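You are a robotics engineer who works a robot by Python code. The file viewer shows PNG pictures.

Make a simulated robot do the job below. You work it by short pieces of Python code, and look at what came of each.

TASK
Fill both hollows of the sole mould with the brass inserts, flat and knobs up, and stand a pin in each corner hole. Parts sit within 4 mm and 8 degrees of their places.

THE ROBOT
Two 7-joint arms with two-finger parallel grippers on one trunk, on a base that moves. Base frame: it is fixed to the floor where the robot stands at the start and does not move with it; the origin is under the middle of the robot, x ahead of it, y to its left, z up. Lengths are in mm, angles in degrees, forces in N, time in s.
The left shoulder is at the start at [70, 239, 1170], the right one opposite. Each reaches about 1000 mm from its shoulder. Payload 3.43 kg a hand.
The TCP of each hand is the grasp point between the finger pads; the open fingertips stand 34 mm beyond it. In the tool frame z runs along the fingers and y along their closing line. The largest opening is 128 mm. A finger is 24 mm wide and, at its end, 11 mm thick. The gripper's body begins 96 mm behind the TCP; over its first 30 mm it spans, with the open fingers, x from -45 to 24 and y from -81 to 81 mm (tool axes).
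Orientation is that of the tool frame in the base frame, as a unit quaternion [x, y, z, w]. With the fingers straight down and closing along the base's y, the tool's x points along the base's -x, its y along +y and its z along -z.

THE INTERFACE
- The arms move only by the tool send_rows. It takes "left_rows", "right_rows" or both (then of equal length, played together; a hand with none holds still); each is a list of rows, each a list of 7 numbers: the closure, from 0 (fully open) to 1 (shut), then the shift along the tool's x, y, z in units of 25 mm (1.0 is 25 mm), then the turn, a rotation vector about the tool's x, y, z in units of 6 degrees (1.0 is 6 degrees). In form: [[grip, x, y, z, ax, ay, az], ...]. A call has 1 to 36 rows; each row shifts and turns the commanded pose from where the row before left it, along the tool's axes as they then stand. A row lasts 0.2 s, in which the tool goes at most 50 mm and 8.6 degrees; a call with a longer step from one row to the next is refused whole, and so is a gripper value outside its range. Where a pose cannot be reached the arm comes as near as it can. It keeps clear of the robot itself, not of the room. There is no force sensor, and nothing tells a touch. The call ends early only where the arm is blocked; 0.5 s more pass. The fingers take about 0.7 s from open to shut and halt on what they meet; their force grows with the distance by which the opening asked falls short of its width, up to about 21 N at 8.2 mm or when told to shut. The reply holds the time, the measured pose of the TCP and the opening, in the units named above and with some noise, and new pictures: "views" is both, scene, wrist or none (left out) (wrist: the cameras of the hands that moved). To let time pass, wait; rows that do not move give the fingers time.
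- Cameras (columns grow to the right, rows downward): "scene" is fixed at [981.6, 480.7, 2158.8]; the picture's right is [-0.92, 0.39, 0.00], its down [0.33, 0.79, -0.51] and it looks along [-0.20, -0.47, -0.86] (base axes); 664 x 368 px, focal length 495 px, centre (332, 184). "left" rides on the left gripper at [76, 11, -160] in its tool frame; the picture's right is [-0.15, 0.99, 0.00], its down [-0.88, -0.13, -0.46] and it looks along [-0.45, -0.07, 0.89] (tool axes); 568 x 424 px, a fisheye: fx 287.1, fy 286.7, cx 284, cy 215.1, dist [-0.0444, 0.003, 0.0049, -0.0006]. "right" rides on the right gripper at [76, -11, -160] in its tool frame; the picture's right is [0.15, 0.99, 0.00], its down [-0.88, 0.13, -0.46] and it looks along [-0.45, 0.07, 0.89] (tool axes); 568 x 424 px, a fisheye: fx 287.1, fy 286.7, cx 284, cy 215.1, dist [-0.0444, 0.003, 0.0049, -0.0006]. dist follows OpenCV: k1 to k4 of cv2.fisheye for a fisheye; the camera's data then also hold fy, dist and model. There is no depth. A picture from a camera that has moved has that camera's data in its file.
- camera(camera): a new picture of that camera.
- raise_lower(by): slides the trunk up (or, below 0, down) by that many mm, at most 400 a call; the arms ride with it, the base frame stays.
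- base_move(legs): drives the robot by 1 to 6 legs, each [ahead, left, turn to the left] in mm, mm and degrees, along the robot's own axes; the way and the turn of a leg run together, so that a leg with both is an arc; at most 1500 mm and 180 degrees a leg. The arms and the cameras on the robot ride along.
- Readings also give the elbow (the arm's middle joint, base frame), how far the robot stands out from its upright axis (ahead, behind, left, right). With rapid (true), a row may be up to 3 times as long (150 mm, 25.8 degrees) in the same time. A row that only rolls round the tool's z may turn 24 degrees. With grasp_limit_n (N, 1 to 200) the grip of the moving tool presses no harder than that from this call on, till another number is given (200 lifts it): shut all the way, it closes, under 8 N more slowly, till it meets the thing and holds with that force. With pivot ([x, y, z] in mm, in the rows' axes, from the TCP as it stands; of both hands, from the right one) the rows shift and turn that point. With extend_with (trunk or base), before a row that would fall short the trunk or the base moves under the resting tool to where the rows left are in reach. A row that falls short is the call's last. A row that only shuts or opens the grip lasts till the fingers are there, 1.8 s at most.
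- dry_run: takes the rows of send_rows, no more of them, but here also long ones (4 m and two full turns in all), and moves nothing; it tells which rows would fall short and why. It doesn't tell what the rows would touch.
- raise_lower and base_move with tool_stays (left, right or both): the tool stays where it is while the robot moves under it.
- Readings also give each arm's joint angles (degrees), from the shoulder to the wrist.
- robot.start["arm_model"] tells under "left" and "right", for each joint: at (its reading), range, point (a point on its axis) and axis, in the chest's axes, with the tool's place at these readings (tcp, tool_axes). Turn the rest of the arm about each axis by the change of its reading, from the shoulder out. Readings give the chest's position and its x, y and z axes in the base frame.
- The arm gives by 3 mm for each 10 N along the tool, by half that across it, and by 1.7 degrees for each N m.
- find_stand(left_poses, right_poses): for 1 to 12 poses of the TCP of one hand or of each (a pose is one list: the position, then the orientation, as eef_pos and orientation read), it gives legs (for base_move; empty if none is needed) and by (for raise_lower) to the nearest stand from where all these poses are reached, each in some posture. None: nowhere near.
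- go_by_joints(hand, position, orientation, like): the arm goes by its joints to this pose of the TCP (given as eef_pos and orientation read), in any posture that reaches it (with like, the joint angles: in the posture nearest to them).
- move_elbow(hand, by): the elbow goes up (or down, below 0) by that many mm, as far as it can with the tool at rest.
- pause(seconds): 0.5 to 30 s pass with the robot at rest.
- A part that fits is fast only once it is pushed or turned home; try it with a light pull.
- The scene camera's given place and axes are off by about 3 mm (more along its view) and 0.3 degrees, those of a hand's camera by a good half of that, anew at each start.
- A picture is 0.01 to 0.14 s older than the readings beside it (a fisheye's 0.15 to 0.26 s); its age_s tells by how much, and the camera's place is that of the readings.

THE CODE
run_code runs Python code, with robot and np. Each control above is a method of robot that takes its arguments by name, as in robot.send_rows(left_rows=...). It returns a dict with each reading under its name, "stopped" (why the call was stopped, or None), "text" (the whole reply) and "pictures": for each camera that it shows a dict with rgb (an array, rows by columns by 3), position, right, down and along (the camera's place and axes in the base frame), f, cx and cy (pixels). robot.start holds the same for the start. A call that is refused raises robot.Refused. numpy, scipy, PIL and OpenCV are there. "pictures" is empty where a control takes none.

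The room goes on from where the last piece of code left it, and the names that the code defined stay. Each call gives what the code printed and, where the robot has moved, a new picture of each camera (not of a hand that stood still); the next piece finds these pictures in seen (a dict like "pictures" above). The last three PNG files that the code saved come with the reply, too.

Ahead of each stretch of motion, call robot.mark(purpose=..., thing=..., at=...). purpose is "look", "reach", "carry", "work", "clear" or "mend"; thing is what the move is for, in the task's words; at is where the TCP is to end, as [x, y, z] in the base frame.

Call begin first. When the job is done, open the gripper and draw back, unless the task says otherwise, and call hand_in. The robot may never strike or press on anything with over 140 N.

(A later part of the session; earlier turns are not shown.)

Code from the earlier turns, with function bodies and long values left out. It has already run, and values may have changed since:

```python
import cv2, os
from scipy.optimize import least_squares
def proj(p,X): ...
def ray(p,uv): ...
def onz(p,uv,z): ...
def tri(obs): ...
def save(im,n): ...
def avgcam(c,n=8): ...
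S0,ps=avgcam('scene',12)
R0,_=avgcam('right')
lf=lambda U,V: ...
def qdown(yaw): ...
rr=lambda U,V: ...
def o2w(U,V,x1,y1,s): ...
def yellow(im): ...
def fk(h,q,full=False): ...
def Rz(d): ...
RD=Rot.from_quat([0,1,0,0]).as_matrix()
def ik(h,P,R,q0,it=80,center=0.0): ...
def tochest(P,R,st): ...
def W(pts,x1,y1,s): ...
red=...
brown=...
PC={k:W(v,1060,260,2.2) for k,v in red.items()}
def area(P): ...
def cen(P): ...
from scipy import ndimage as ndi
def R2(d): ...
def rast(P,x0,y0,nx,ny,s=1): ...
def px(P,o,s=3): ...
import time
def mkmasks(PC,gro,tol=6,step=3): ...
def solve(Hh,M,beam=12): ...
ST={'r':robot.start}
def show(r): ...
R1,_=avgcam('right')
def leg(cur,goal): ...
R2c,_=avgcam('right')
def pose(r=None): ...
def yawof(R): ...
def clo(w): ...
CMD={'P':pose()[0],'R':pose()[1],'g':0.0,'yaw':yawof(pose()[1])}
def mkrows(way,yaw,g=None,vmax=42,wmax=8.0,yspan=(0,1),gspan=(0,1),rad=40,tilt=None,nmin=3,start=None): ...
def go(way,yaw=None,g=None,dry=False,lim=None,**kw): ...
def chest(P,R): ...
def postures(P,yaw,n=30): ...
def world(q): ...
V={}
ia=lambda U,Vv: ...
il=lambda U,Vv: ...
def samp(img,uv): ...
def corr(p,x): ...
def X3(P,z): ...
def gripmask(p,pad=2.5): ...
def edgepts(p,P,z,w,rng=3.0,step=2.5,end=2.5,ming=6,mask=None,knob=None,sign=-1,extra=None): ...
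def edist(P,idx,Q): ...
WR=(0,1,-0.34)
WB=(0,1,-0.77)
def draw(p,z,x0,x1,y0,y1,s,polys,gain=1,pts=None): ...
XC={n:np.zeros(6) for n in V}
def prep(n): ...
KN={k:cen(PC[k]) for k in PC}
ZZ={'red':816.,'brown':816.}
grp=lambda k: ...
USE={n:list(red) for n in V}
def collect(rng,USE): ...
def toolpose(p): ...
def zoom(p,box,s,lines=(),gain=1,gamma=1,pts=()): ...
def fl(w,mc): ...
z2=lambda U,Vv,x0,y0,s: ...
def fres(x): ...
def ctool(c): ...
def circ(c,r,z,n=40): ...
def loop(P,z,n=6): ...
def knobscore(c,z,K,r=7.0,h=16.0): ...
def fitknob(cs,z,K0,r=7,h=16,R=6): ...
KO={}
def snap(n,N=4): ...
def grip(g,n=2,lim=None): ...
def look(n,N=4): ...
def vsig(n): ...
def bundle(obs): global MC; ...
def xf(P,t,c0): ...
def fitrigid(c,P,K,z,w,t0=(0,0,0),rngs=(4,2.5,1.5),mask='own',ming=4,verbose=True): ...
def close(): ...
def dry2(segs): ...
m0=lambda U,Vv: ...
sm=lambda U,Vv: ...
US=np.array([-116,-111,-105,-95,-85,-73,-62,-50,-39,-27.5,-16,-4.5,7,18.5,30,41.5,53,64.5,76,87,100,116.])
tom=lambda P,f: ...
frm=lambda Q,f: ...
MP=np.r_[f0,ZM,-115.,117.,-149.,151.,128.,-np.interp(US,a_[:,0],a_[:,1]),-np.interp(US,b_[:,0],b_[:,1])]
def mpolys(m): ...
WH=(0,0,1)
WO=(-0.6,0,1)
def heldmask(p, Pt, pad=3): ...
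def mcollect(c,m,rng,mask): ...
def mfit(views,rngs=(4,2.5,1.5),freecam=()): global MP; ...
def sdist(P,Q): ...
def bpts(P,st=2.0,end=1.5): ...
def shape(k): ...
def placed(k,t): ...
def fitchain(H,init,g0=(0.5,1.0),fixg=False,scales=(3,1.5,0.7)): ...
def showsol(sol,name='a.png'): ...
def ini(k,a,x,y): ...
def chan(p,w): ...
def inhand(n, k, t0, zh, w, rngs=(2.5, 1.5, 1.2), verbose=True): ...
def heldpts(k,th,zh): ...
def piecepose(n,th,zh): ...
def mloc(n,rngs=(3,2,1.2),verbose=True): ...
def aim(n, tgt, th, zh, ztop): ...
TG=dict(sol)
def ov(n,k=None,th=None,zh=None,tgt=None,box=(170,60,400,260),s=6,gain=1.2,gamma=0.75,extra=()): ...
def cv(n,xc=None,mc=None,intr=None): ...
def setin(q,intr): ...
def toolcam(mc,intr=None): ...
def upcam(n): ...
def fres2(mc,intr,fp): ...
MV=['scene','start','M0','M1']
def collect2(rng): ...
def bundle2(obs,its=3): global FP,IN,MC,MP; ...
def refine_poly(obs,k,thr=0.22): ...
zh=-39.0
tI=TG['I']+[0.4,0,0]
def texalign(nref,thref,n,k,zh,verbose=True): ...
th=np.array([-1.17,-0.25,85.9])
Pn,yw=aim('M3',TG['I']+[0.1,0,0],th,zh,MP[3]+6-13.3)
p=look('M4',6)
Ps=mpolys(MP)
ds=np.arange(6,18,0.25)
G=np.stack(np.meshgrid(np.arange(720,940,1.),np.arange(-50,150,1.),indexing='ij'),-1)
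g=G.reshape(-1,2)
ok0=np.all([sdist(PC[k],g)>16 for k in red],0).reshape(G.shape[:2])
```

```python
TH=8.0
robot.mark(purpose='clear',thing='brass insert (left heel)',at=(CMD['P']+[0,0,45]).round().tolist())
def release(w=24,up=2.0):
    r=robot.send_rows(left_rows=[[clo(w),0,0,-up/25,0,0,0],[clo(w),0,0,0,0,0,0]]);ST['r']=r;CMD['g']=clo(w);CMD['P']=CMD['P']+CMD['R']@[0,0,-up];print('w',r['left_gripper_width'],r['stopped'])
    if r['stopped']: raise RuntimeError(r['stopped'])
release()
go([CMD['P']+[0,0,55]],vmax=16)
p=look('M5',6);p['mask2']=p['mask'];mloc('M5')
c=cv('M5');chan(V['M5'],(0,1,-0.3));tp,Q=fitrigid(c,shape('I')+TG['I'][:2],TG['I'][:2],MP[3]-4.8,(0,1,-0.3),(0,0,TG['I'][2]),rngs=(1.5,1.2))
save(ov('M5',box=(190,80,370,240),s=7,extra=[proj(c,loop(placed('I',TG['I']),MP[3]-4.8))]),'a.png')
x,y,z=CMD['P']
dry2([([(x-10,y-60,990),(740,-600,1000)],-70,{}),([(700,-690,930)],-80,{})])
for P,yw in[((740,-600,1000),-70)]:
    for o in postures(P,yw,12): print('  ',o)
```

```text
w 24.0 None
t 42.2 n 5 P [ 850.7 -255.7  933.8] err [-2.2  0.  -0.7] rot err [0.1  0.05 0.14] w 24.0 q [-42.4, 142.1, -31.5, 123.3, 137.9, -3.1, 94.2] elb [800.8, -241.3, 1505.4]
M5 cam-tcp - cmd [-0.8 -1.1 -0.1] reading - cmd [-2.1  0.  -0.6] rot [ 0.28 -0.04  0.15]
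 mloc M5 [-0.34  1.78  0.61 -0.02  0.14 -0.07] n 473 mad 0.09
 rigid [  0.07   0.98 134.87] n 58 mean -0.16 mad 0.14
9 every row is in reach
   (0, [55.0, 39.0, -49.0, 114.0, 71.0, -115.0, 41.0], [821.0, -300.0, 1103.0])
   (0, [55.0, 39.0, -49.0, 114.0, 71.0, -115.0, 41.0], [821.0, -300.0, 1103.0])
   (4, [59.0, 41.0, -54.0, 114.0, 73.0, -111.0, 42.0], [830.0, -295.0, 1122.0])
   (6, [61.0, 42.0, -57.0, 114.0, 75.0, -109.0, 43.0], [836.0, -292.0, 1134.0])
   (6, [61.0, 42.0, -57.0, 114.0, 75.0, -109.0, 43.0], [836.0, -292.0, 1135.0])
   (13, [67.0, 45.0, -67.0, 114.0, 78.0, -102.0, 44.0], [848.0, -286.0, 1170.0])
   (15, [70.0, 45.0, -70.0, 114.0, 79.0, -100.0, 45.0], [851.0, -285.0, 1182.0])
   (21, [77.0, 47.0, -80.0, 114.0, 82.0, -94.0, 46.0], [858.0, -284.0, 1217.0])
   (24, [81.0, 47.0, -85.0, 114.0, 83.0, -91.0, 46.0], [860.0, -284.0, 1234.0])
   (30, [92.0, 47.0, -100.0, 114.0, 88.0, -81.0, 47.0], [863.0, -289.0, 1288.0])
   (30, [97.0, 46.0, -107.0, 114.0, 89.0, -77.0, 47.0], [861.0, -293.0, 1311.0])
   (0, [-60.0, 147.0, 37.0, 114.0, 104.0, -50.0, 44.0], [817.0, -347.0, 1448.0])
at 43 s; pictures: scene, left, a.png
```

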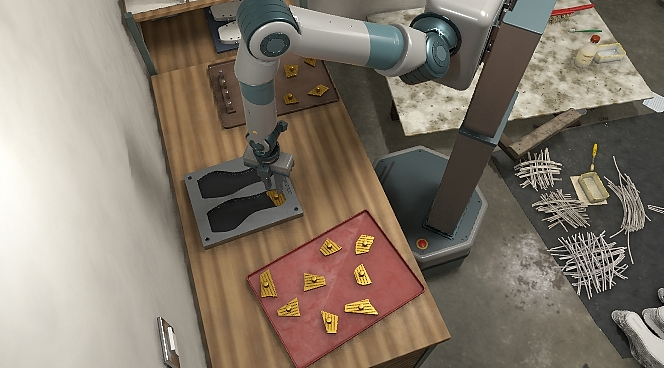

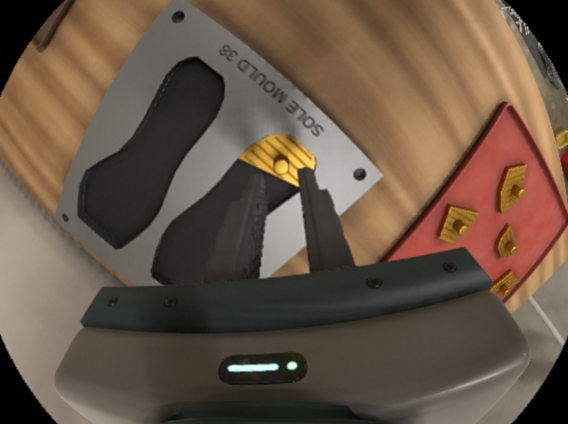

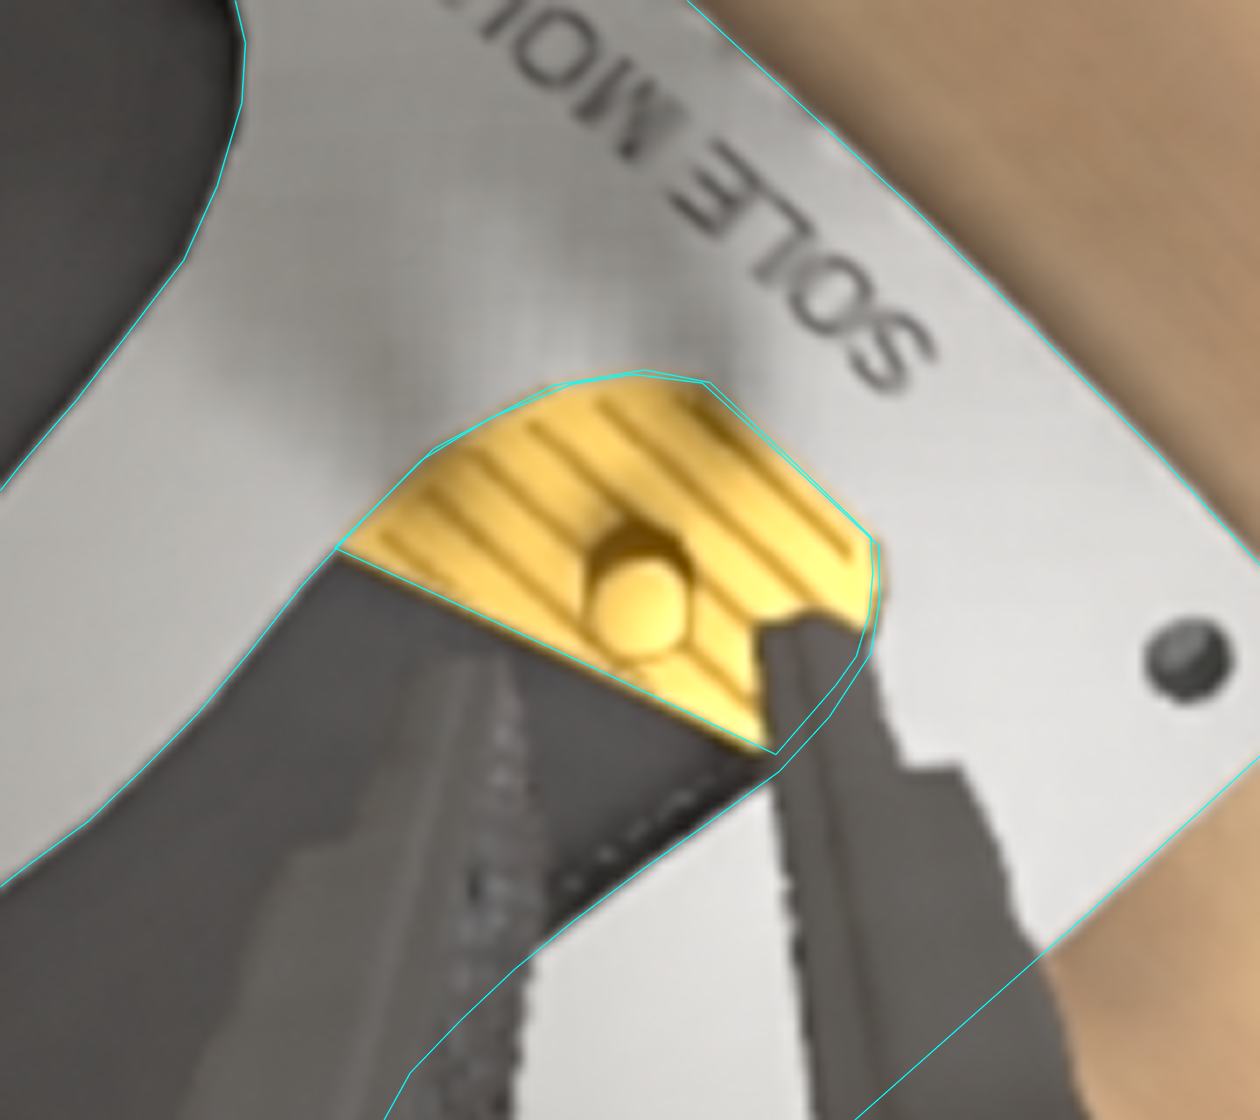

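```python
def jpath(P,yaw,like,n=9):
    p,R=chest(P,Rz(yaw)@RD); qg,e,m=ik('left',p,R,like); print(qg.round(),round(e,1),round(m))
    q0=np.array(ST['r']['left_joint angles'])
    for u in np.linspace(0,1,n):
        Pp,R,pts=world(q0+(qg-q0)*u); print(Pp.round(),R[:,2].round(2),pts[3].round(),round(yawof(R)))
    return qg
qg=jpath((740,-600,1000),-70,[97,46,-107,114,89,-77,47])
qg=jpath((740,-600,1000),-70,[120,40,-140,114,95,-55,47])
qg=jpath((800,-450,1020),-40,[20,110,-50,120,100,-50,47])
```

```text
[  97.   46. -107.  114.   90.  -77.   47.] 0.0 30
[ 850. -253.  935.] [-0.  0. -1.] [ 804. -239. 1506.] 50
[ 847. -208.  950.] [-0.04 -0.1  -0.99] [ 784. -113. 1507.] 50
[ 819. -199.  930.] [-0.14 -0.22 -0.97] [ 764.  -15. 1457.] 45
[ 781. -235.  897.] [-0.26 -0.33 -0.91] [ 759.   37. 1375.] 34
[ 745. -304.  873.] [-0.4  -0.37 -0.84] [ 773.   36. 1287.] 16
[ 716. -388.  870.] [-0.49 -0.32 -0.81] [ 803.  -15. 1222.] -8
[ 703. -469.  889.] [-0.49 -0.21 -0.85] [ 838. -102. 1200.] -31
[ 710. -540.  930.] [-0.33 -0.08 -0.94] [ 862. -202. 1231.] -52
[ 740. -600. 1000.] [-0. -0. -1.] [ 861. -293. 1311.] -70
[ 117.   36. -137.  114.  100.  -55.   45.] 0.0 10
[ 850. -253.  935.] [-0.  0. -1.] [ 804. -239. 1506.] 50
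[ 853. -195.  949.] [-0.01 -0.13 -0.99] [ 779.  -98. 1505.] 54
[ 817. -191.  915.] [-0.09 -0.3  -0.95] [ 758.    5. 1442.] 52
[ 768. -251.  870.] [-0.23 -0.45 -0.86] [ 757.   47. 1344.] 41
[ 717. -348.  849.] [-0.4  -0.51 -0.76] [ 782.   23. 1253.] 19
[ 674. -447.  857.] [-0.54 -0.45 -0.71] [ 821.  -56. 1205.] -8
[ 653. -522.  884.] [-0.56 -0.28 -0.78] [ 856. -162. 1222.] -33
[ 672. -570.  926.] [-0.39 -0.11 -0.92] [ 865. -264. 1302.] -53
[ 740. -600. 1000.] [-0. -0. -1.] [ 829. -334. 1425.] -70
[  41.   58.  -30.  124.   78. -115.   60.] 0.3 0
[ 850. -253.  935.] [-0.  0. -1.] [ 804. -239. 1506.] 50
[ 816. -246.  942.] [-0.15 -0.05 -0.99] [ 799. -147. 1498.] 44
[ 786. -248.  945.] [-0.27 -0.09 -0.96] [ 790.  -69. 1464.] 34
[ 763. -258.  944.] [-0.35 -0.1  -0.93] [ 783.  -11. 1409.] 22
[ 752. -278.  942.] [-0.39 -0.08 -0.92] [ 781.   19. 1341.] 8
[ 754. -308.  943.] [-0.37 -0.05 -0.93] [ 785.   19. 1268.] -7
[ 765. -348.  952.] [-0.29 -0.01 -0.96] [ 795.  -10. 1201.] -20
[ 783. -398.  976.] [-0.16  0.   -0.99] [ 810.  -65. 1149.] -31
[ 800. -450. 1020.] [-0. -0. -1.] [ 824. -141. 1120.] -40
at 43 s; pictures: none, as the robot has not moved
```

```python
V['R_1']=R1;V['R_2']=R2c;V['R_0']=R0
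mr=cv2.dilate(V['start']['mask'][:,::-1].copy(),np.ones((3,3),np.uint8))
for n in('R_0','R_1','R_2'): V[n]['mask']=mr;XC[n]=np.zeros(6);prep(n)
ZZ['brown']=ZZ['red']
for k in brown:
    PC[k]=onz(cv('scene'),proj(S0,X3(W(brown[k],930,-560,3),834)),ZZ['red'])[:,:2]
    if area(PC[k])<0: PC[k]=PC[k][::-1]
    KN[k]=cen(PC[k])
save(np.hstack([draw(cv(n),ZZ['brown'],490,930,-860,-540,2,[PC[k] for k in brown],1.5) for n in('R_1','R_2','start')]),'a.png')
```

```text
at 43 s; pictures: a.png
```

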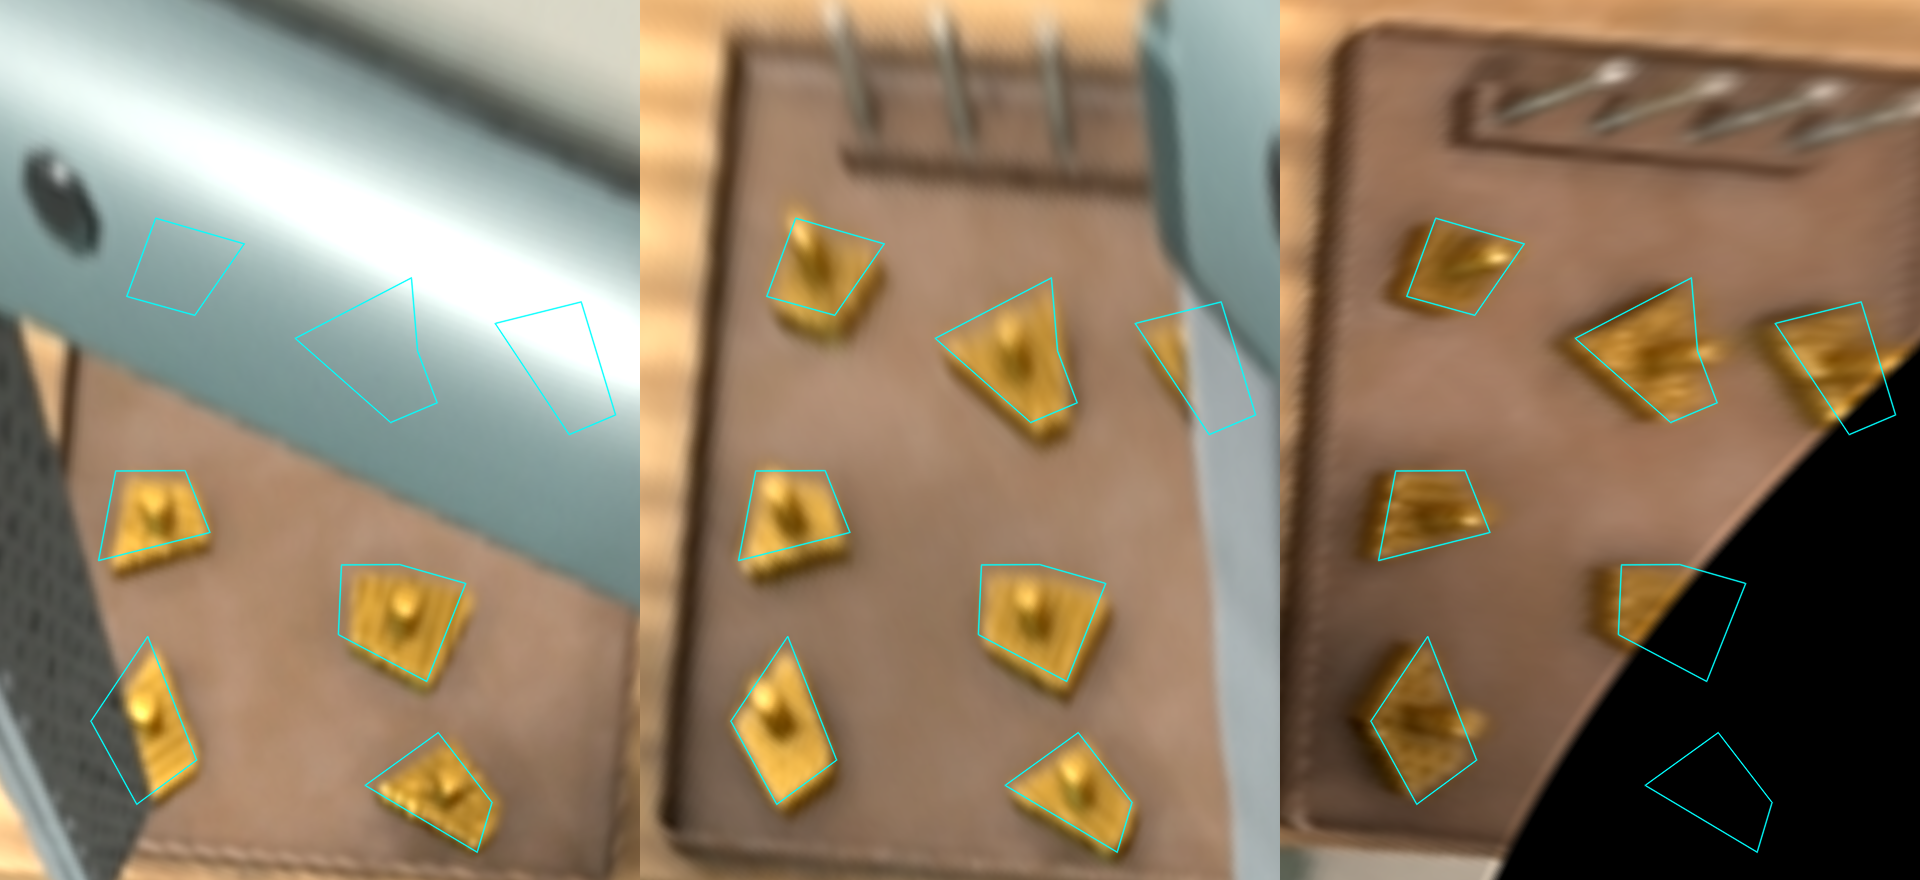

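```python
from scipy.optimize import minimize
def grooves(k,views,a0=None):
    G=np.stack(np.meshgrid(np.arange(-50,50,.4),np.arange(-50,50,.4)),-1).reshape(-1,2);K=KO.get(k,cen(PC[k]))
    G=G[(sdist(shape(k),G)<-2.5)&(np.linalg.norm(G,axis=1)>8.5)];D=[];z=ZZ[grp(k)]
    for n in views:
        c=cv(n);chan(V[n],(0.5,0.5,0));uv=proj(c,X3(G+K,z));ui=uv.round().astype(int);ok=(ui[:,0]>2)&(ui[:,0]<565)&(ui[:,1]>2)&(ui[:,1]<420)
        ok[ok]=V[n].get('mask2',V[n]['mask'])[ui[ok,1],ui[ok,0]]==0
        v_=onz(c,proj(c,X3(K,z+16)),z)[:2]-K;s=np.clip(G@v_/(v_@v_),0,1);ok&=np.linalg.norm(G-s[:,None]*v_,axis=1)>9.5
        if ok.sum()<1500: continue
        g=G[ok];v=np.log(np.maximum(samp(chan(V[n],(0.5,0.5,0)),uv[ok]),10));A=np.c_[np.ones(len(g)),g,g**2,g[:,0]*g[:,1]];v-=A@np.linalg.lstsq(A,v,rcond=None)[0];D.append((g,v))
    g=np.vstack([d[0] for d in D]);v=np.concatenate([d[1] for d in D])
    def co(a,h=1): return (-v*np.exp(2j*np.pi*h*(g@[np.cos(np.radians(a)),np.sin(np.radians(a))])/7.98)).mean()
    aa=np.arange(0,180,2.) if a0 is None else a0+np.arange(-6,6.1,2);a=aa[np.argmax([abs(co(a)) for a in aa])]
    aa=a+np.arange(-2,2,0.1);a=aa[np.argmax([abs(co(a))+abs(co(a,2)) for a in aa])]
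    return a,np.angle(co(a))/(2*np.pi)*7.98,abs(co(a))   # normal direction in the tray, groove offset from the knob along it
GR={}
for k in red:
    GR[k]=grooves(k,['start','I0','I1']+([] if k=='I' else ['I4','I5','M0']));print(k,np.round(GR[k],2))
def gphase(k,t):
    a,o,_=GR[k];n=R2(a+t[2]-MP[2])[:,0];u=tom(t[:2],MP[:3])[0]+o*np.sign(n[0]);return ((u-MP[4])%7.98).round(2),round((a+t[2]-MP[2]+90)%180-90,2)
print({k:gphase(k,TG[k]) for k in TG})
def wallcands(k,H,angs,step=1.0):
    x0,y0=H.min(0)-8;x1,y1=H.max(0)+8;gx,gy=np.arange(x0,x1,.5),np.arange(y0,y1,.5)
    key=('sd',H[0].round(1).tobytes())
    if key not in _SD: G=np.stack(np.meshgrid(gx,gy,indexing='ij'),-1);_SD[key]=np.concatenate([-sdist(H,r) for r in G]).reshape(G.shape[:2])
    SD=_SD[key];B=bpts(shape(k),1.5,0.5);out=[]
    T=np.stack(np.meshgrid(np.arange(x0+20,x1-20,step),np.arange(y0+20,y1-20,0.5),indexing='ij'),-1).reshape(-1,2);T=T[ndi.map_coordinates(SD,((T-[x0,y0])*2).T,order=1)>10]
    for a in angs:
        Q=T[:,None]+B@R2(a).T;d=ndi.map_coordinates(SD,np.moveaxis((Q-[x0,y0])*2,-1,0),order=1,cval=-9)
        sc=(np.exp(-((d-0.4)/0.5)**2)-np.clip(-d-0.1,0,3)).sum(1)*1.5
        for _ in range(3):
            j=np.argmax(sc);out.append((sc[j],np.r_[T[j],a]));sc[np.linalg.norm(T-T[j],axis=1)<8]=-99
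    return sorted(out,key=lambda o:-o[0])
_SD={}
for k in'ACFH':
    for hn in('HL','HR'):
        for s,t in wallcands(k,Ps[hn],[MP[2]-GR[k][0],MP[2]-GR[k][0]+180])[:3]: print(k,hn,round(s),t.round(1),gphase(k,t))
```

```text
A [0.8  1.86 0.03]
B [85.1   1.6   0.05]
C [154.6   -1.46   0.06]
D [75.1  -0.91  0.06]
E [72.9  -1.79  0.07]
F [19.    3.19  0.06]
G [173.7    0.33   0.06]
H [59.4  -3.06  0.06]
I [41.9  -2.77  0.07]
{'I': (np.float64(3.6), np.float64(-1.15)), 'B': (np.float64(3.76), np.float64(-0.42)), 'D': (np.float64(3.76), np.float64(-0.24)), 'E': (np.float64(3.54), np.float64(-0.36)), 'G': (np.float64(3.96), np.float64(-0.25))}
A HL 30 [1019.9 -261.1   -2.4] (np.float64(4.05), np.float64(0.0))
A HL 23 [1027.9 -259.6   -2.4] (np.float64(4.03), np.float64(0.0))
A HL 18 [1011.9 -262.6   -2.4] (np.float64(4.08), np.float64(0.0))
A HR 69 [ 947.8 -362.8  177.6] (np.float64(2.96), np.float64(0.0))
A HR 20 [1033.8 -378.3   -2.4] (np.float64(5.3), np.float64(0.0))
A HR 14 [ 956.8 -365.3  177.6] (np.float64(4.04), np.float64(0.0))
C HL 30 [1036.9 -234.6 -156.2] (np.float64(1.03), np.float64(0.0))
C HL 24 [ 971.9 -273.1 -156.2] (np.float64(0.97), np.float64(0.0))
C HL 24 [ 910.9 -263.6   23.8] (np.float64(6.49), np.float64(0.0))
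C HR 47 [1033.8 -355.8 -156.2] (np.float64(1.35), np.float64(0.0))
C HR 32 [1024.8 -352.8 -156.2] (np.float64(0.25), np.float64(0.0))
C HR 31 [ 914.8 -360.8   23.8] (np.float64(5.15), np.float64(0.0))
F HL 57 [1034.9 -231.1  -20.6] (np.float64(3.57), np.float64(0.0))
F HL 48 [1032.9 -274.6  -20.6] (np.float64(2.8), np.float64(0.0))
F HL 32 [1023.9 -277.1  -20.6] (np.float64(1.85), np.float64(0.0))
F HR 49 [1029.8 -395.8  -20.6] (np.float64(3.12), np.float64(0.0))
F HR 49 [1030.8 -352.3  -20.6] (np.float64(2.89), np.float64(0.0))
F HR 29 [ 849.8 -363.3  159.4] (np.float64(7.42), np.float64(0.0))
H HL 32 [1018.9 -231.1  119. ] (np.float64(3.42), np.float64(0.0))
H HL 29 [ 976.9 -277.6  -61. ] (np.float64(4.49), np.float64(0.0))
H HL 29 [ 861.9 -263.1  -61. ] (np.float64(0.85), np.float64(0.0))
H HR 55 [ 996.8 -394.8  -61. ] (np.float64(3.75), np.float64(0.0))
H HR 29 [ 989.8 -347.3  119. ] (np.float64(1.55), np.float64(0.0))
H HR 29 [ 874.8 -355.3  119. ] (np.float64(6.52), np.float64(0.0))
at 43 s; pictures: none, as the robot has not moved
```

```python
TG['A']=np.array([948.5,-362.8,177.6]);TG['F']=np.array([1035.0,-231.1,-20.6]);TG['H']=np.array([996.8,-394.8,-61.])
for k in brown:   # refine the rough brown outlines on the scene picture
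    c=cv('scene');P=PC[k]
    for rng in(3,2):
        E=edgepts(c,P,ZZ['brown'],WB,rng=rng,ming=1.5,step=4,end=4,knob=KN[k]);Q=onz(c,E[:,1:3],ZZ['brown'])[:,:2];P_=P.copy()
        P=least_squares(lambda x:np.r_[edist(x.reshape(-1,2),E[:,0].astype(int),Q),(x-P_.ravel())*0.3],P.ravel(),loss='soft_l1').x.reshape(-1,2)
    print(k,round(area(PC[k])),round(area(P)));PC[k]=P
def freecands(k,hn,sol,angs,top=3):
    H=Ps[hn];x0,y0=np.floor(H.min(0))-50;nx,ny=(np.ceil(H.max(0))+50-[x0,y0]).astype(int)
    G=np.stack(np.meshgrid(x0+np.arange(nx),y0+np.arange(ny),indexing='ij'),-1).reshape(-1,2)
    key=(hn,tuple(sorted(sol)))
    if key not in _SD:
        d=-sdist(H,G)
        for l,t in sol.items(): d=np.minimum(d,sdist(placed(l,t),G))
        _SD[key]=(np.exp(-((d-0.5)/1.3)**2)-np.clip(-d-1.0,0,3)*0.7).reshape(nx,ny).astype(np.float32)
    F=_SD[key];B=bpts(shape(k),1,0.5);out=[]
    for a in angs:
        ker=np.zeros((101,101),np.float32);q=np.round(B@R2(a).T+50).astype(int);np.add.at(ker,(q[:,0],q[:,1]),1)
        _,v,_,loc=cv2.minMaxLoc(cv2.matchTemplate(F,ker,cv2.TM_CCORR));out.append((v,np.array([x0+loc[1]+50,y0+loc[0]+50,a])))
    out.sort(key=lambda o:-o[0]);ch=[]
    for o in out:
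        if all(abs((o[1][2]-c[1][2]+180)%360-180)>12 for c in ch): ch.append(o)
        if len(ch)==top: break
    return ch
for k in'CJKLMNOP':
    for hn in('HL','HR'):
        print(k,hn,[(round(s),t.round().tolist()) for s,t in freecands(k,hn,TG,np.arange(0,360,2.) if k!='C' else [23.8,203.8])])
showsol(TG)
```

```text
J 1684 1608
K 2593 2355
L 2135 1986
M 1725 1530
N 2541 2302
O 2271 2103
P 1813 1859
C HL [(43, [1002.0, -240.0, 24.0]), (28, [999.0, -271.0, 204.0])]
C HR [(102, [994.0, -352.0, 24.0]), (75, [1034.0, -356.0, 204.0])]
J HL [(107, [1041.0, -271.0, 124.0]), (84, [1038.0, -274.0, 302.0]), (65, [988.0, -282.0, 100.0])]
J HR [(75, [1036.0, -353.0, 196.0]), (72, [880.0, -349.0, 22.0]), (72, [911.0, -366.0, 106.0])]
K HL [(79, [993.0, -281.0, 138.0]), (69, [991.0, -271.0, 30.0]), (58, [1009.0, -276.0, 254.0])]
K HR [(104, [910.0, -350.0, 314.0]), (90, [885.0, -354.0, 62.0]), (70, [1036.0, -367.0, 220.0])]
L HL [(84, [1033.0, -270.0, 342.0]), (73, [1026.0, -280.0, 160.0]), (66, [988.0, -268.0, 44.0])]
L HR [(110, [877.0, -362.0, 262.0]), (93, [885.0, -347.0, 168.0]), (89, [910.0, -346.0, 328.0])]
M HL [(82, [998.0, -231.0, 174.0]), (66, [985.0, -280.0, 332.0]), (61, [995.0, -252.0, 86.0])]
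M HR [(94, [1037.0, -390.0, 2.0]), (81, [917.0, -345.0, 260.0]), (77, [876.0, -365.0, 348.0])]
N HL [(92, [993.0, -281.0, 280.0]), (71, [992.0, -276.0, 180.0]), (69, [996.0, -258.0, 14.0])]
N HR [(88, [883.0, -352.0, 296.0]), (82, [881.0, -354.0, 198.0]), (80, [1000.0, -345.0, 86.0])]
O HL [(81, [990.0, -276.0, 52.0]), (73, [991.0, -260.0, 236.0]), (61, [1017.0, -281.0, 354.0])]
O HR [(92, [914.0, -359.0, 52.0]), (89, [1030.0, -350.0, 142.0]), (79, [999.0, -358.0, 320.0])]
P HL [(100, [998.0, -236.0, 222.0]), (86, [986.0, -276.0, 18.0]), (61, [1026.0, -280.0, 134.0])]
P HR [(84, [876.0, -360.0, 34.0]), (83, [913.0, -347.0, 308.0]), (76, [879.0, -366.0, 242.0])]
at 43 s; pictures: a.png
```

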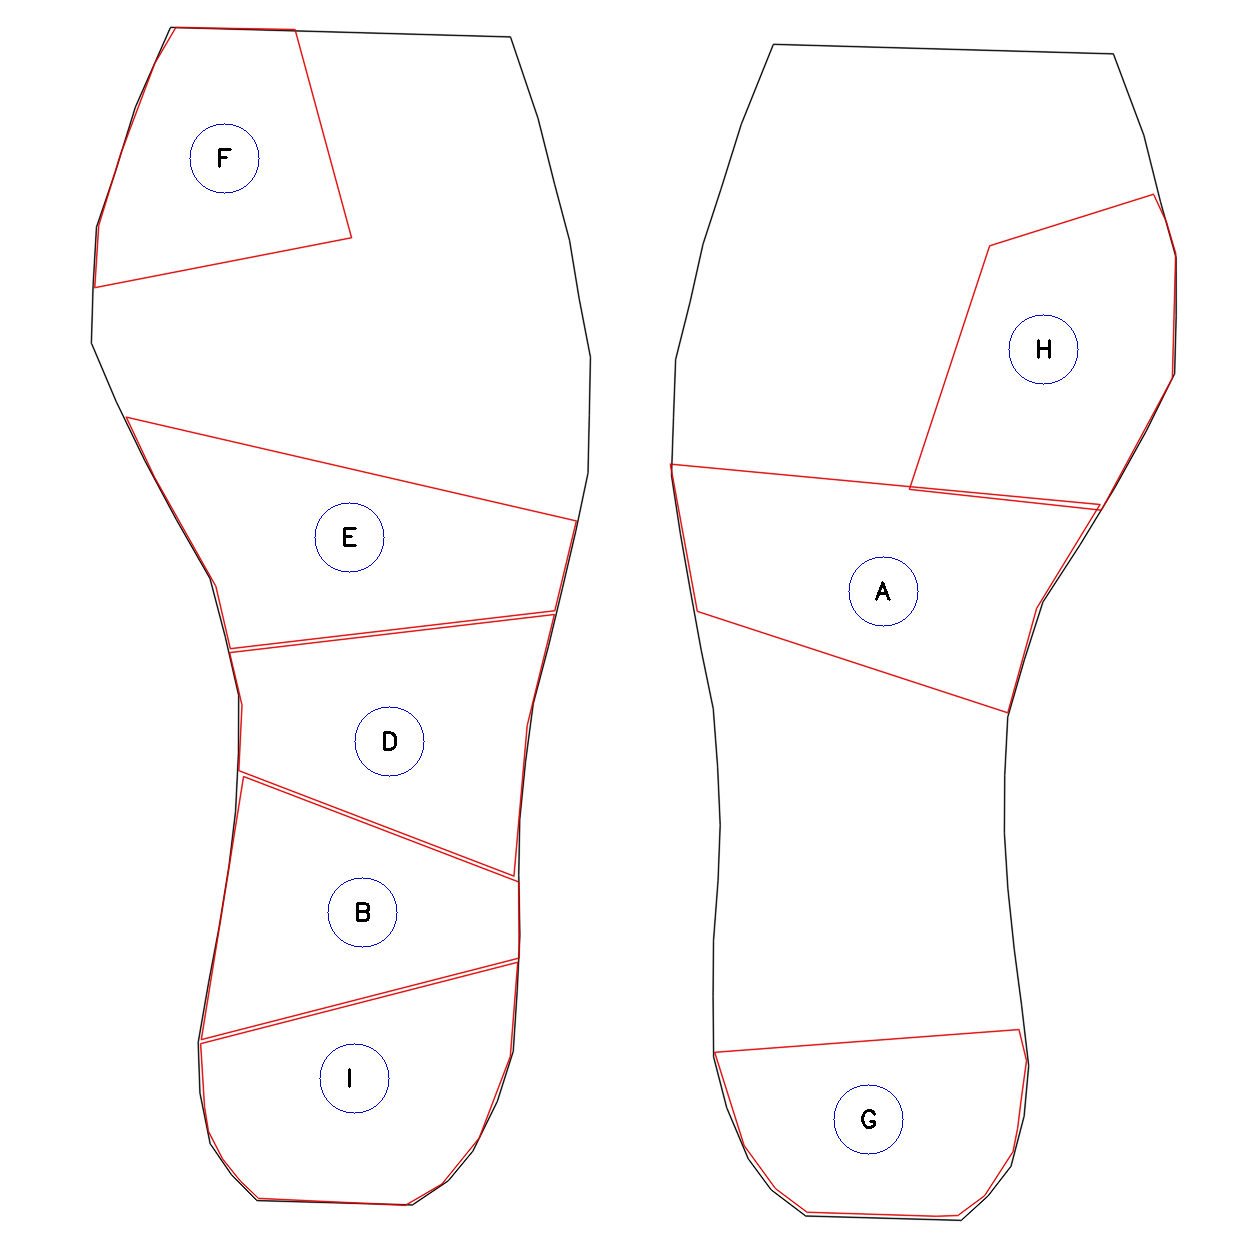

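```python
TG.update(C=np.array([994,-352,23.8]),J=np.array([1041,-271,124.]),K=np.array([910,-350,314.]),L=np.array([877,-362,262.]),M=np.array([1037,-390,2.]),N=np.array([993,-281,280.]),O=np.array([1030,-350,142.]),P=np.array([998,-236,222.]))
LEFT='IBDEPNFJ';RIGHT='GLKACHOM'
tt=time.time()
def solveall():
    for ks,hn in((LEFT,'HL'),(RIGHT,'HR')):
        s,g,info=fitchain(mpolys(MP)[hn],{k:TG[k] for k in ks},g0=(0.4,0.8));print(g)
        for k in ks: TG[k]=s[k];print(k,s[k].round(2),gphase(k,s[k]) if k in GR else '',info[k])
solveall();print(time.time()-tt);showsol(TG)
```

```text
[0.295 0.557]
I [ 851.02 -257.05  135.61] (np.float64(3.63), np.float64(-0.88)) {'wall': (-0.0, 0.4, 0.8), 'B': (0.6, 0.6, 0.6)}
B [ 884.06 -258.62  273.15] (np.float64(3.6), np.float64(-0.14)) {'wall': (-0.0, 0.2, 0.9), 'I': (0.6, 0.6, 0.6), 'D': (0.5, 0.6, 0.6)}
D [ 918.08 -264.05  283.42] (np.float64(3.33), np.float64(0.13)) {'wall': (-0.1, 0.3, 0.7), 'B': (0.5, 0.6, 0.6), 'E': (0.5, 0.6, 0.6)}
E [ 958.69 -256.16  285.63] (np.float64(2.92), np.float64(0.14)) {'wall': (-0.2, 0.1, 1.6), 'D': (0.5, 0.6, 0.6), 'P': (0.2, 0.4, 0.7), 'N': (-0.1, 1.7, 3.5)}
P [ 997.78 -234.95  221.48]  {'wall': (-2.2, 0.5, 1.1), 'E': (0.2, 0.5, 0.7), 'N': (0.4, 0.6, 0.7), 'F': (0.5, 0.5, 0.5), 'J': (-1.2, -1.1, 0.2)}
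N [ 993.86 -281.17  282.22]  {'wall': (-0.4, 0.3, 2.9), 'E': (-0.1, 1.7, 3.4), 'P': (0.4, 0.6, 0.7), 'J': (0.4, 0.7, 1.0)}
F [1035.13 -231.1   -20.34] (np.float64(3.81), np.float64(0.28)) {'wall': (-0.4, 0.1, 0.7), 'P': (0.5, 0.5, 0.5), 'J': (0.5, 0.6, 0.6)}
J [1040.62 -271.62  123.1 ]  {'wall': (-0.3, 0.4, 0.9), 'P': (-1.2, -1.1, 0.4), 'N': (0.4, 0.7, 1.0), 'F': (0.5, 0.6, 0.6)}
[ 0.665 -0.644]
G [ 842.79 -359.7   183.37] (np.float64(3.83), np.float64(-1.32)) {'wall': (0.3, 0.7, 1.1), 'L': (-0.7, -0.7, 0.8)}
L [ 875.38 -362.09  261.28]  {'wall': (-0.2, 0.7, 8.4), 'G': (-0.7, -0.7, 0.9), 'K': (-9.2, -1.2, 9.3)}
K [ 911.97 -350.33  314.02]  {'wall': (-0.0, 1.0, 10.9), 'L': (-10.9, -2.0, 10.7), 'A': (-0.7, -0.7, 2.7)}
A [ 948.94 -362.8   177.11] (np.float64(4.08), np.float64(-0.48)) {'wall': (0.2, 0.7, 0.9), 'K': (-0.7, -0.7, 1.9), 'C': (-0.8, -0.6, 1.0), 'H': (-0.8, -0.7, -0.6)}
C [ 994.05 -353.08   24.38] (np.float64(4.35), np.float64(0.59)) {'wall': (1.9, 2.1, 2.3), 'A': (-0.8, -0.6, 0.7), 'H': (-0.7, -0.6, -0.5), 'O': (-0.7, -0.7, 0.6), 'M': (-0.3, -0.3, -0.3)}
H [ 997.26 -394.46  -60.44] (np.float64(4.2), np.float64(0.57)) {'wall': (0.2, 0.7, 0.9), 'A': (-0.8, -0.7, -0.6), 'C': (-0.7, -0.6, -0.5), 'M': (-0.9, -0.7, 0.9)}
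O [1029.57 -349.87  142.54]  {'wall': (-0.8, 0.6, 1.1), 'C': (-0.7, -0.7, 0.8), 'M': (-3.2, -1.3, 0.6)}
M [1036.52 -390.49    2.86]  {'wall': (-0.7, 0.6, 1.9), 'C': (-0.3, -0.3, -0.3), 'H': (-0.9, -0.7, -0.6), 'O': (-3.2, -1.3, 2.0)}
14.18617033958435
at 43 s; pictures: a.png
```

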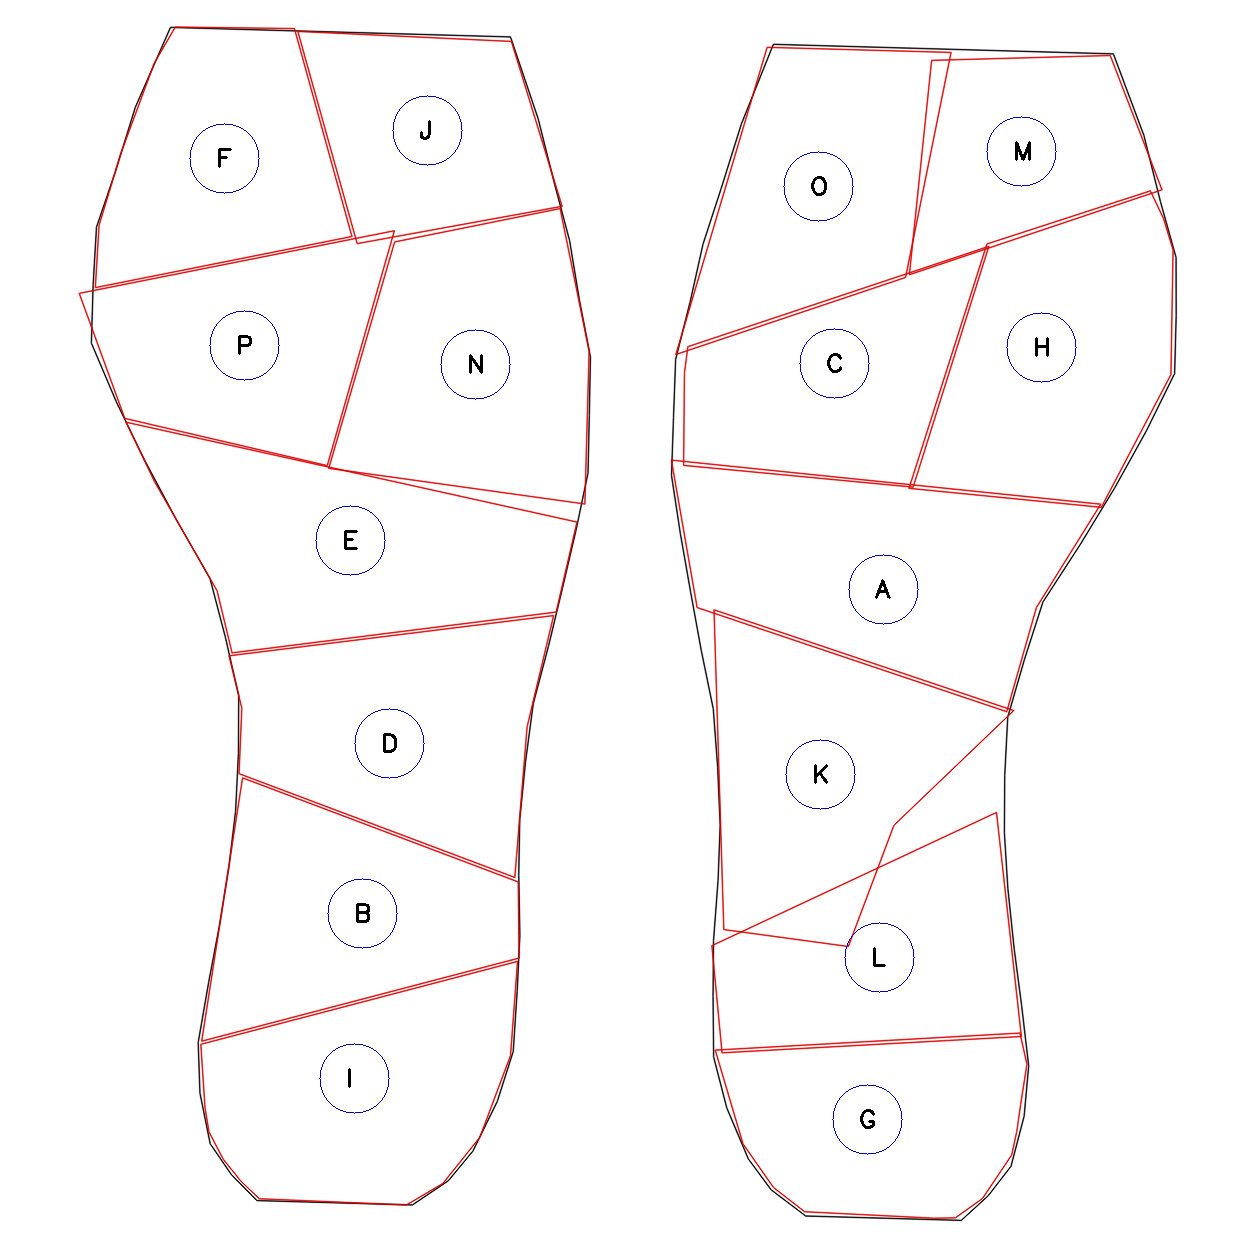

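```python
c=cv('M0');hs=[onz(c,m0(194,342),MP[3])[:2],onz(c,m0(889,235),MP[3])[:2]];print(tom(hs,MP[:3]))
hu,hv=np.abs(tom(hs,MP[:3])).mean(0)
if len(MP)==9+2*len(US): MP=np.r_[MP,hu,hv,6.2]
def mpolys(m):
    f=m[:3];n=len(US);u=m[4]+(US+116)/232*(m[5]-m[4]);vi=m[9:9+n];vo=m[9+n:9+2*n]
    HL=np.r_[np.c_[u,vi],np.c_[u,vo][::-1]];HR=(HL*[1,-1])[::-1]
    MO=np.array([[m[6],-m[8]],[m[7],-m[8]],[m[7],m[8]],[m[6],m[8]]])
    o={'HL':frm(HL,f),'HR':frm(HR,f),'MO':frm(MO,f)};t=np.arange(16)*np.pi/8
    for nm,a,b in(('hNL',-1,1),('hNR',-1,-1),('hFL',1,1),('hFR',1,-1)): o[nm]=frm(np.c_[a*m[-3]+m[-1]*np.cos(t),b*m[-2]+m[-1]*np.sin(t)],f)
    return o
def mcollect(c,m,rng,mask):
    o={}
    for k,P in mpolys(m).items():
        if k=='MO': o[k]=edgepts(c,P,m[3],WO,rng=rng,mask=mask,sign=-1,ming=3,step=5,end=3)
        elif k[0]=='h': o[k]=edgepts(c,P,m[3],WH,rng=min(rng,2.5),mask=mask,sign=1,ming=6,step=1.0,end=0.8)[::2]
        else: o[k]=edgepts(c,P,m[3],WH,rng=rng,mask=mask,sign=1,ming=6,step=2.5,end=1.2)
    return o
PLACED={'I':TG['I'].copy()}
def knobmask(n,m):
    c=cv(n);m=m.copy()
    for k,t in PLACED.items():
        cv2.fillConvexPoly(m,cv2.convexHull(np.round(proj(c,np.r_[circ(t,9,MP[3]-5,12),circ(t,9,MP[3]+12,12)])).astype(np.int32)),1)
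    return m
for n in('M2','M5'):
    if n not in MV: MV.append(n)
    USE[n]=list('ABCDEFGH')
V['M4']['mask2']=V['M4']['mask2']
for rng in(2,1.5):
    obs=collect2(rng);bundle2(obs)
print(MP[:9],MP[-3:])
def wallfit(k,t0,gap=0.4,phase=3.72):
    H=mpolys(MP)['HL' if k in LEFT else 'HR'];B=bpts(shape(k),1.5,1.5);t=t0.copy()
    for it in range(2):
        sel=-sdist(H,B@R2(t[2]).T+t[:2])<(3.0,1.5)[it]
        def f(t):
            d=-sdist(H,B[sel]@R2(t[2]).T+t[:2])-gap;r=d/0.35/np.sqrt(4);o=[r/(1+(r/0.7)**2)**0.25]
            if k in GR:
                a,off,_=GR[k];n=R2(a+t[2]-MP[2])[:,0];u=tom(t[:2],MP[:3])[0]+off*np.sign(n[0])
                o.append([((u-MP[4]-phase+3.99)%7.98-3.99)/0.3,((a+t[2]-MP[2]+90)%180-90)/0.45])
            return np.concatenate(o+[(t-t0)/5])
        t=least_squares(f,t).x
    d=-sdist(H,B[sel]@R2(t[2]).T+t[:2]);print(k,t.round(2),'wall gap',np.percentile(d,[0,20,50,80]).round(2),gphase(k,t) if k in GR else '')
    return t
for k in red:
    GR[k]=grooves(k,['start','I0','I1']+([] if k=='I' else ['I4','I5','M0']),GR[k][0]);TG[k]=wallfit(k,TG[k])
def gaps(k,t,others):
    B=bpts(shape(k),1.5,1.5)@R2(t[2]).T+t[:2];o={}
    for l,tl in others.items():
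        if l==k: continue
        d=sdist(placed(l,tl),B)
        if (d<2).sum()>3: o[l]=np.percentile(d[d<2],[0,50,90]).round(2).tolist()
    return o
for k in red: print(k,gaps(k,TG[k],{l:TG[l] for l in red}))
```

```text
[[-135.306 -111.351]
 [-135.428  111.686]]
cost 306 n 7281 z [832.22 833.19 846.67] +- [ 0.94 30.    0.94] rel 0.37 MC [-0.86  1.17 -0.49 -0.01 -0.15 -0.08] IN [0.88 0.12 0.31]
cost 288 n 7280 z [832.12 833.19 846.6 ] +- [ 0.94 30.    0.94] rel 0.37 MC [-0.87  1.17 -0.45 -0.01 -0.15 -0.08] IN [0.86 0.12 0.31]
[ 942.6   -311.967   -1.589  846.601 -117.414  117.206 -151.797  151.764  129.862] [135.687 111.764   6.221]
A [ 948.89 -363.63  177.38] wall gap [0.07 0.33 0.49 0.55] (np.float64(3.58), np.float64(-0.23))
B [ 884.55 -259.43  273.17] wall gap [0.07 0.13 0.24 0.53] (np.float64(3.67), np.float64(-0.14))
C [ 993.94 -352.37   23.78] wall gap [0.22 0.31 0.41 0.49] (np.float64(3.72), np.float64(-0.03))
D [ 918.97 -264.79  283.29] wall gap [-0.04  0.2   0.32  0.47] (np.float64(3.8), np.float64(-0.02))
E [ 960.01 -256.77  285.16] wall gap [0.17 0.31 0.37 0.42] (np.float64(3.82), np.float64(-0.36))
F [1035.4  -231.55  -20.34] wall gap [0.06 0.27 0.36 0.55] (np.float64(3.69), np.float64(0.25))
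G [ 842.99 -360.84  184.71] wall gap [0.18 0.29 0.56 0.73] (np.float64(3.56), np.float64(0.0))
H [ 997.44 -395.57  -61.24] wall gap [0.1  0.26 0.39 0.53] (np.float64(3.88), np.float64(-0.15))
I [ 851.58 -257.93  136.25] wall gap [0.18 0.21 0.53 0.71] (np.float64(3.76), np.float64(-0.26))
A {'C': [-0.93, -0.74, -0.59], 'H': [-0.85, -0.57, 0.2]}
B {'D': [0.77, 0.81, 0.84], 'I': [0.04, 0.38, 0.66]}
C {'A': [-0.93, -0.74, -0.59], 'H': [0.52, 0.7, 0.85]}
D {'B': [0.77, 0.81, 0.85], 'E': [0.75, 0.89, 1.01]}
E {'D': [0.75, 0.89, 1.0]}
F {}
G {}
H {'A': [-0.85, -0.6, -0.39], 'C': [0.52, 0.72, 0.87]}
I {'B': [0.04, 0.39, 0.66]}
at 43 s; pictures: none, as the robot has not moved
```

```python
for n in('I2','I3','I5'): print(n,(ctool(cv(n))[0][2]-ZZ['red']).round(2))
ONTRAY=[k for k in PC if k!='I']
wrap=lambda a:(a+180)%360-180
def ploc(n,ks,rngs=(3.5,2,1.3),verbose=True):
    p=V[n];x=XC[n].copy();sg=np.array([2,2,1.5,.12,.12,.2]);m=p.get('mask2',p['mask'])
    for rng in rngs:
        c=cv(n,x);ob={}
        for k in ks:
            z=ZZ[grp(k)]
            if np.linalg.norm(KN[k]-c['position'][:2])>1.3*(c['position'][2]-z): continue
            E=edgepts(c,PC[k],z,WR if k in red else WB,rng=rng,mask=m,knob=KN[k],ming=4,end=2)
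            if len(E): ob[k]=E
        def rr(x):
            c=cv(n,x);return np.concatenate([edist(PC[k],E[:,0].astype(int),onz(c,E[:,1:3],ZZ[grp(k)])[:,:2])*E[:,3] for k,E in ob.items()])
        def f(x): r=rr(x)/0.5;return np.r_[r/(1+(r/0.7)**2)**0.35,x/sg]
        x=least_squares(f,x,max_nfev=10).x
    XC[n]=x;r=rr(x)
    if verbose: print(' ploc',n,x.round(2),'n',len(r),'mad',np.median(abs(r)).round(2),list(ob))
OFF={'red':np.array([0.3,0.3,1.5]),'mould':np.array([-0.5,0.3,1.0]),'brown':np.array([0,0,1.0])}
ZT=938.;ZG=40.0
def reachway(k):
    x,y,z=CMD['P'];K=np.r_[KN[k],ZZ[grp(k)]+72]-OFF[grp(k)]
    return ([(x,y,ZT)] if z<ZT-12 else [])+[np.r_[K[:2],ZT],K]
def cyc(k,yp,ypl):
    x,y=KN[k];t=TG[k]
    dry2([(reachway(k)+[(x,y,872)],yp,{}),([(x,y,ZT),(*t[:2],ZT),(*t[:2],880)],ypl,{})])
print(CMD['yaw']);cyc('B',87,0)
```

```text
I2 36.66
I3 36.56
I5 39.7
49.658251010320015
8 every row is in reach
at 43 s; pictures: scene
```

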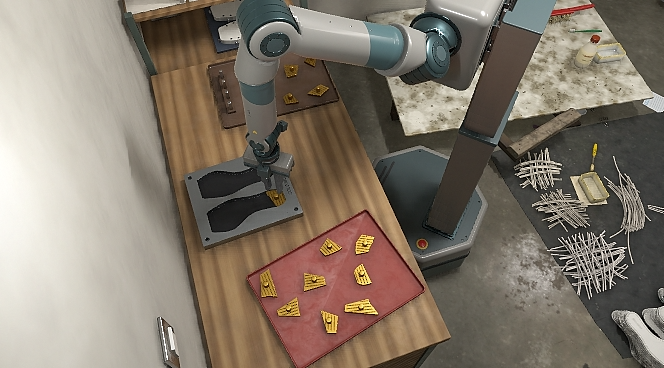

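```python
NAME={'I':'left heel','B':'left, second from heel','D':'left waist','E':'left mid','P':'left outer ball','N':'left inner ball','F':'left outer toe','J':'left inner toe','G':'right heel','L':'right, second from heel','K':'right waist','A':'right mid','C':'right inner ball','H':'right outer ball','O':'right inner toe','M':'right outer toe'}
def reach(k,yaw,way=None,**kw):
    robot.mark(purpose='reach',thing='brass insert (%s)'%NAME[k],at=[*KN[k].round(),round(ZZ[grp(k)]+ZG)])
    go(way or reachway(k),yaw,clo(32),**{'vmax':40,'yspan':(0,0.92),'gspan':(0,0.2),**kw})
    n=k+'_h';p=look(n,6);ks=[l for l in ONTRAY if grp(l)==grp(k)];USE[n]=ks;ploc(n,ks)
    return n
def study(k,n,refit=True):
    obs=collect2(1.8);bundle2(obs,2);refine_poly(obs,k);obs=collect2(1.5);bundle2(obs,2)
    vs=[v for v in USE if k in USE[v] and v!='scene' and not v.startswith('R_')]
    z=ZZ[grp(k)];near=[v for v in vs if np.linalg.norm(cv(v)['position'][:2]-KN[k])<0.9*(cv(v)['position'][2]-z) and V[v].get('mask2',V[v]['mask'])[tuple(np.clip(proj(cv(v),np.r_[KN[k],z]).round().astype(int)[::-1],0,[423,567]))]==0]
    old=KO.get(k,cen(PC[k])).copy();KO[k],sc=fitknob([cv(v) for v in near],z,old,6.8,16,2 if k in KO else 6);KN[k]=KO[k];TG[k][:2]+=R2(TG[k][2])@(KO[k]-old)
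    GR[k]=grooves(k,near,GR[k][0] if k in GR else None);print('knob',KO[k].round(2),(KO[k]-old).round(2),near)
    if refit: TG[k]=wallfit(k,TG[k]);print(gaps(k,TG[k],{**{l:TG[l] for l in red},**PLACED}))
    c=cv(n);save(zoom(c,(200,110,370,250),6,[proj(c,loop(PC[k],z)),proj(c,circ(KO[k],7,z)),proj(c,circ(KO[k],7,z+16))],gamma=0.7),'a.png')
n=reach('B',87);study('B',n)
```

```text
t 46.0 n 12 P [936.   74.1 901.4] err [-0.1 -1.4 -1.2] rot err [ 0.    0.16 -0.08] w 32.2 q [9.6, 112.1, -80.9, 87.0, 143.5, -31.3, 82.8] elb [739.5, 40.6, 1410.7]
B_h cam-tcp - cmd [ 0.2 -1.8 -1.4] reading - cmd [-0.3 -1.5 -1.3] rot [-0.03  0.09 -0.14]
 ploc B_h [-0.65 -0.86  0.44  0.2  -0.08 -0.08] n 458 mad 0.18 ['A', 'B', 'C', 'D', 'E', 'F', 'G', 'H']
cost 344 n 7766 z [832.03 833.19 846.51] +- [ 0.92 30.    0.94] rel 0.36 MC [-0.76  1.21 -0.45 -0.   -0.21 -0.07] IN [0.98 0.16 0.43]
B edge 0 len 53 bend -0.61 at 36.5 0.72
cost 329 n 7745 z [832.01 833.19 846.5 ] +- [ 0.92 30.    0.94] rel 0.36 MC [-0.75  1.22 -0.44 -0.   -0.22 -0.07] IN [0.96 0.17 0.46]
knob [936.99  75.09] [ 0.5 -0.9] ['start', 'B_h']
B [ 883.7  -259.71  272.7 ] wall gap [0.09 0.18 0.39 0.58] (np.float64(3.72), np.float64(-0.39))
{'D': [0.77, 0.97, 1.12], 'I': [0.71, 0.86, 0.98]}
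at 47 s; pictures: scene, left, a.png
```

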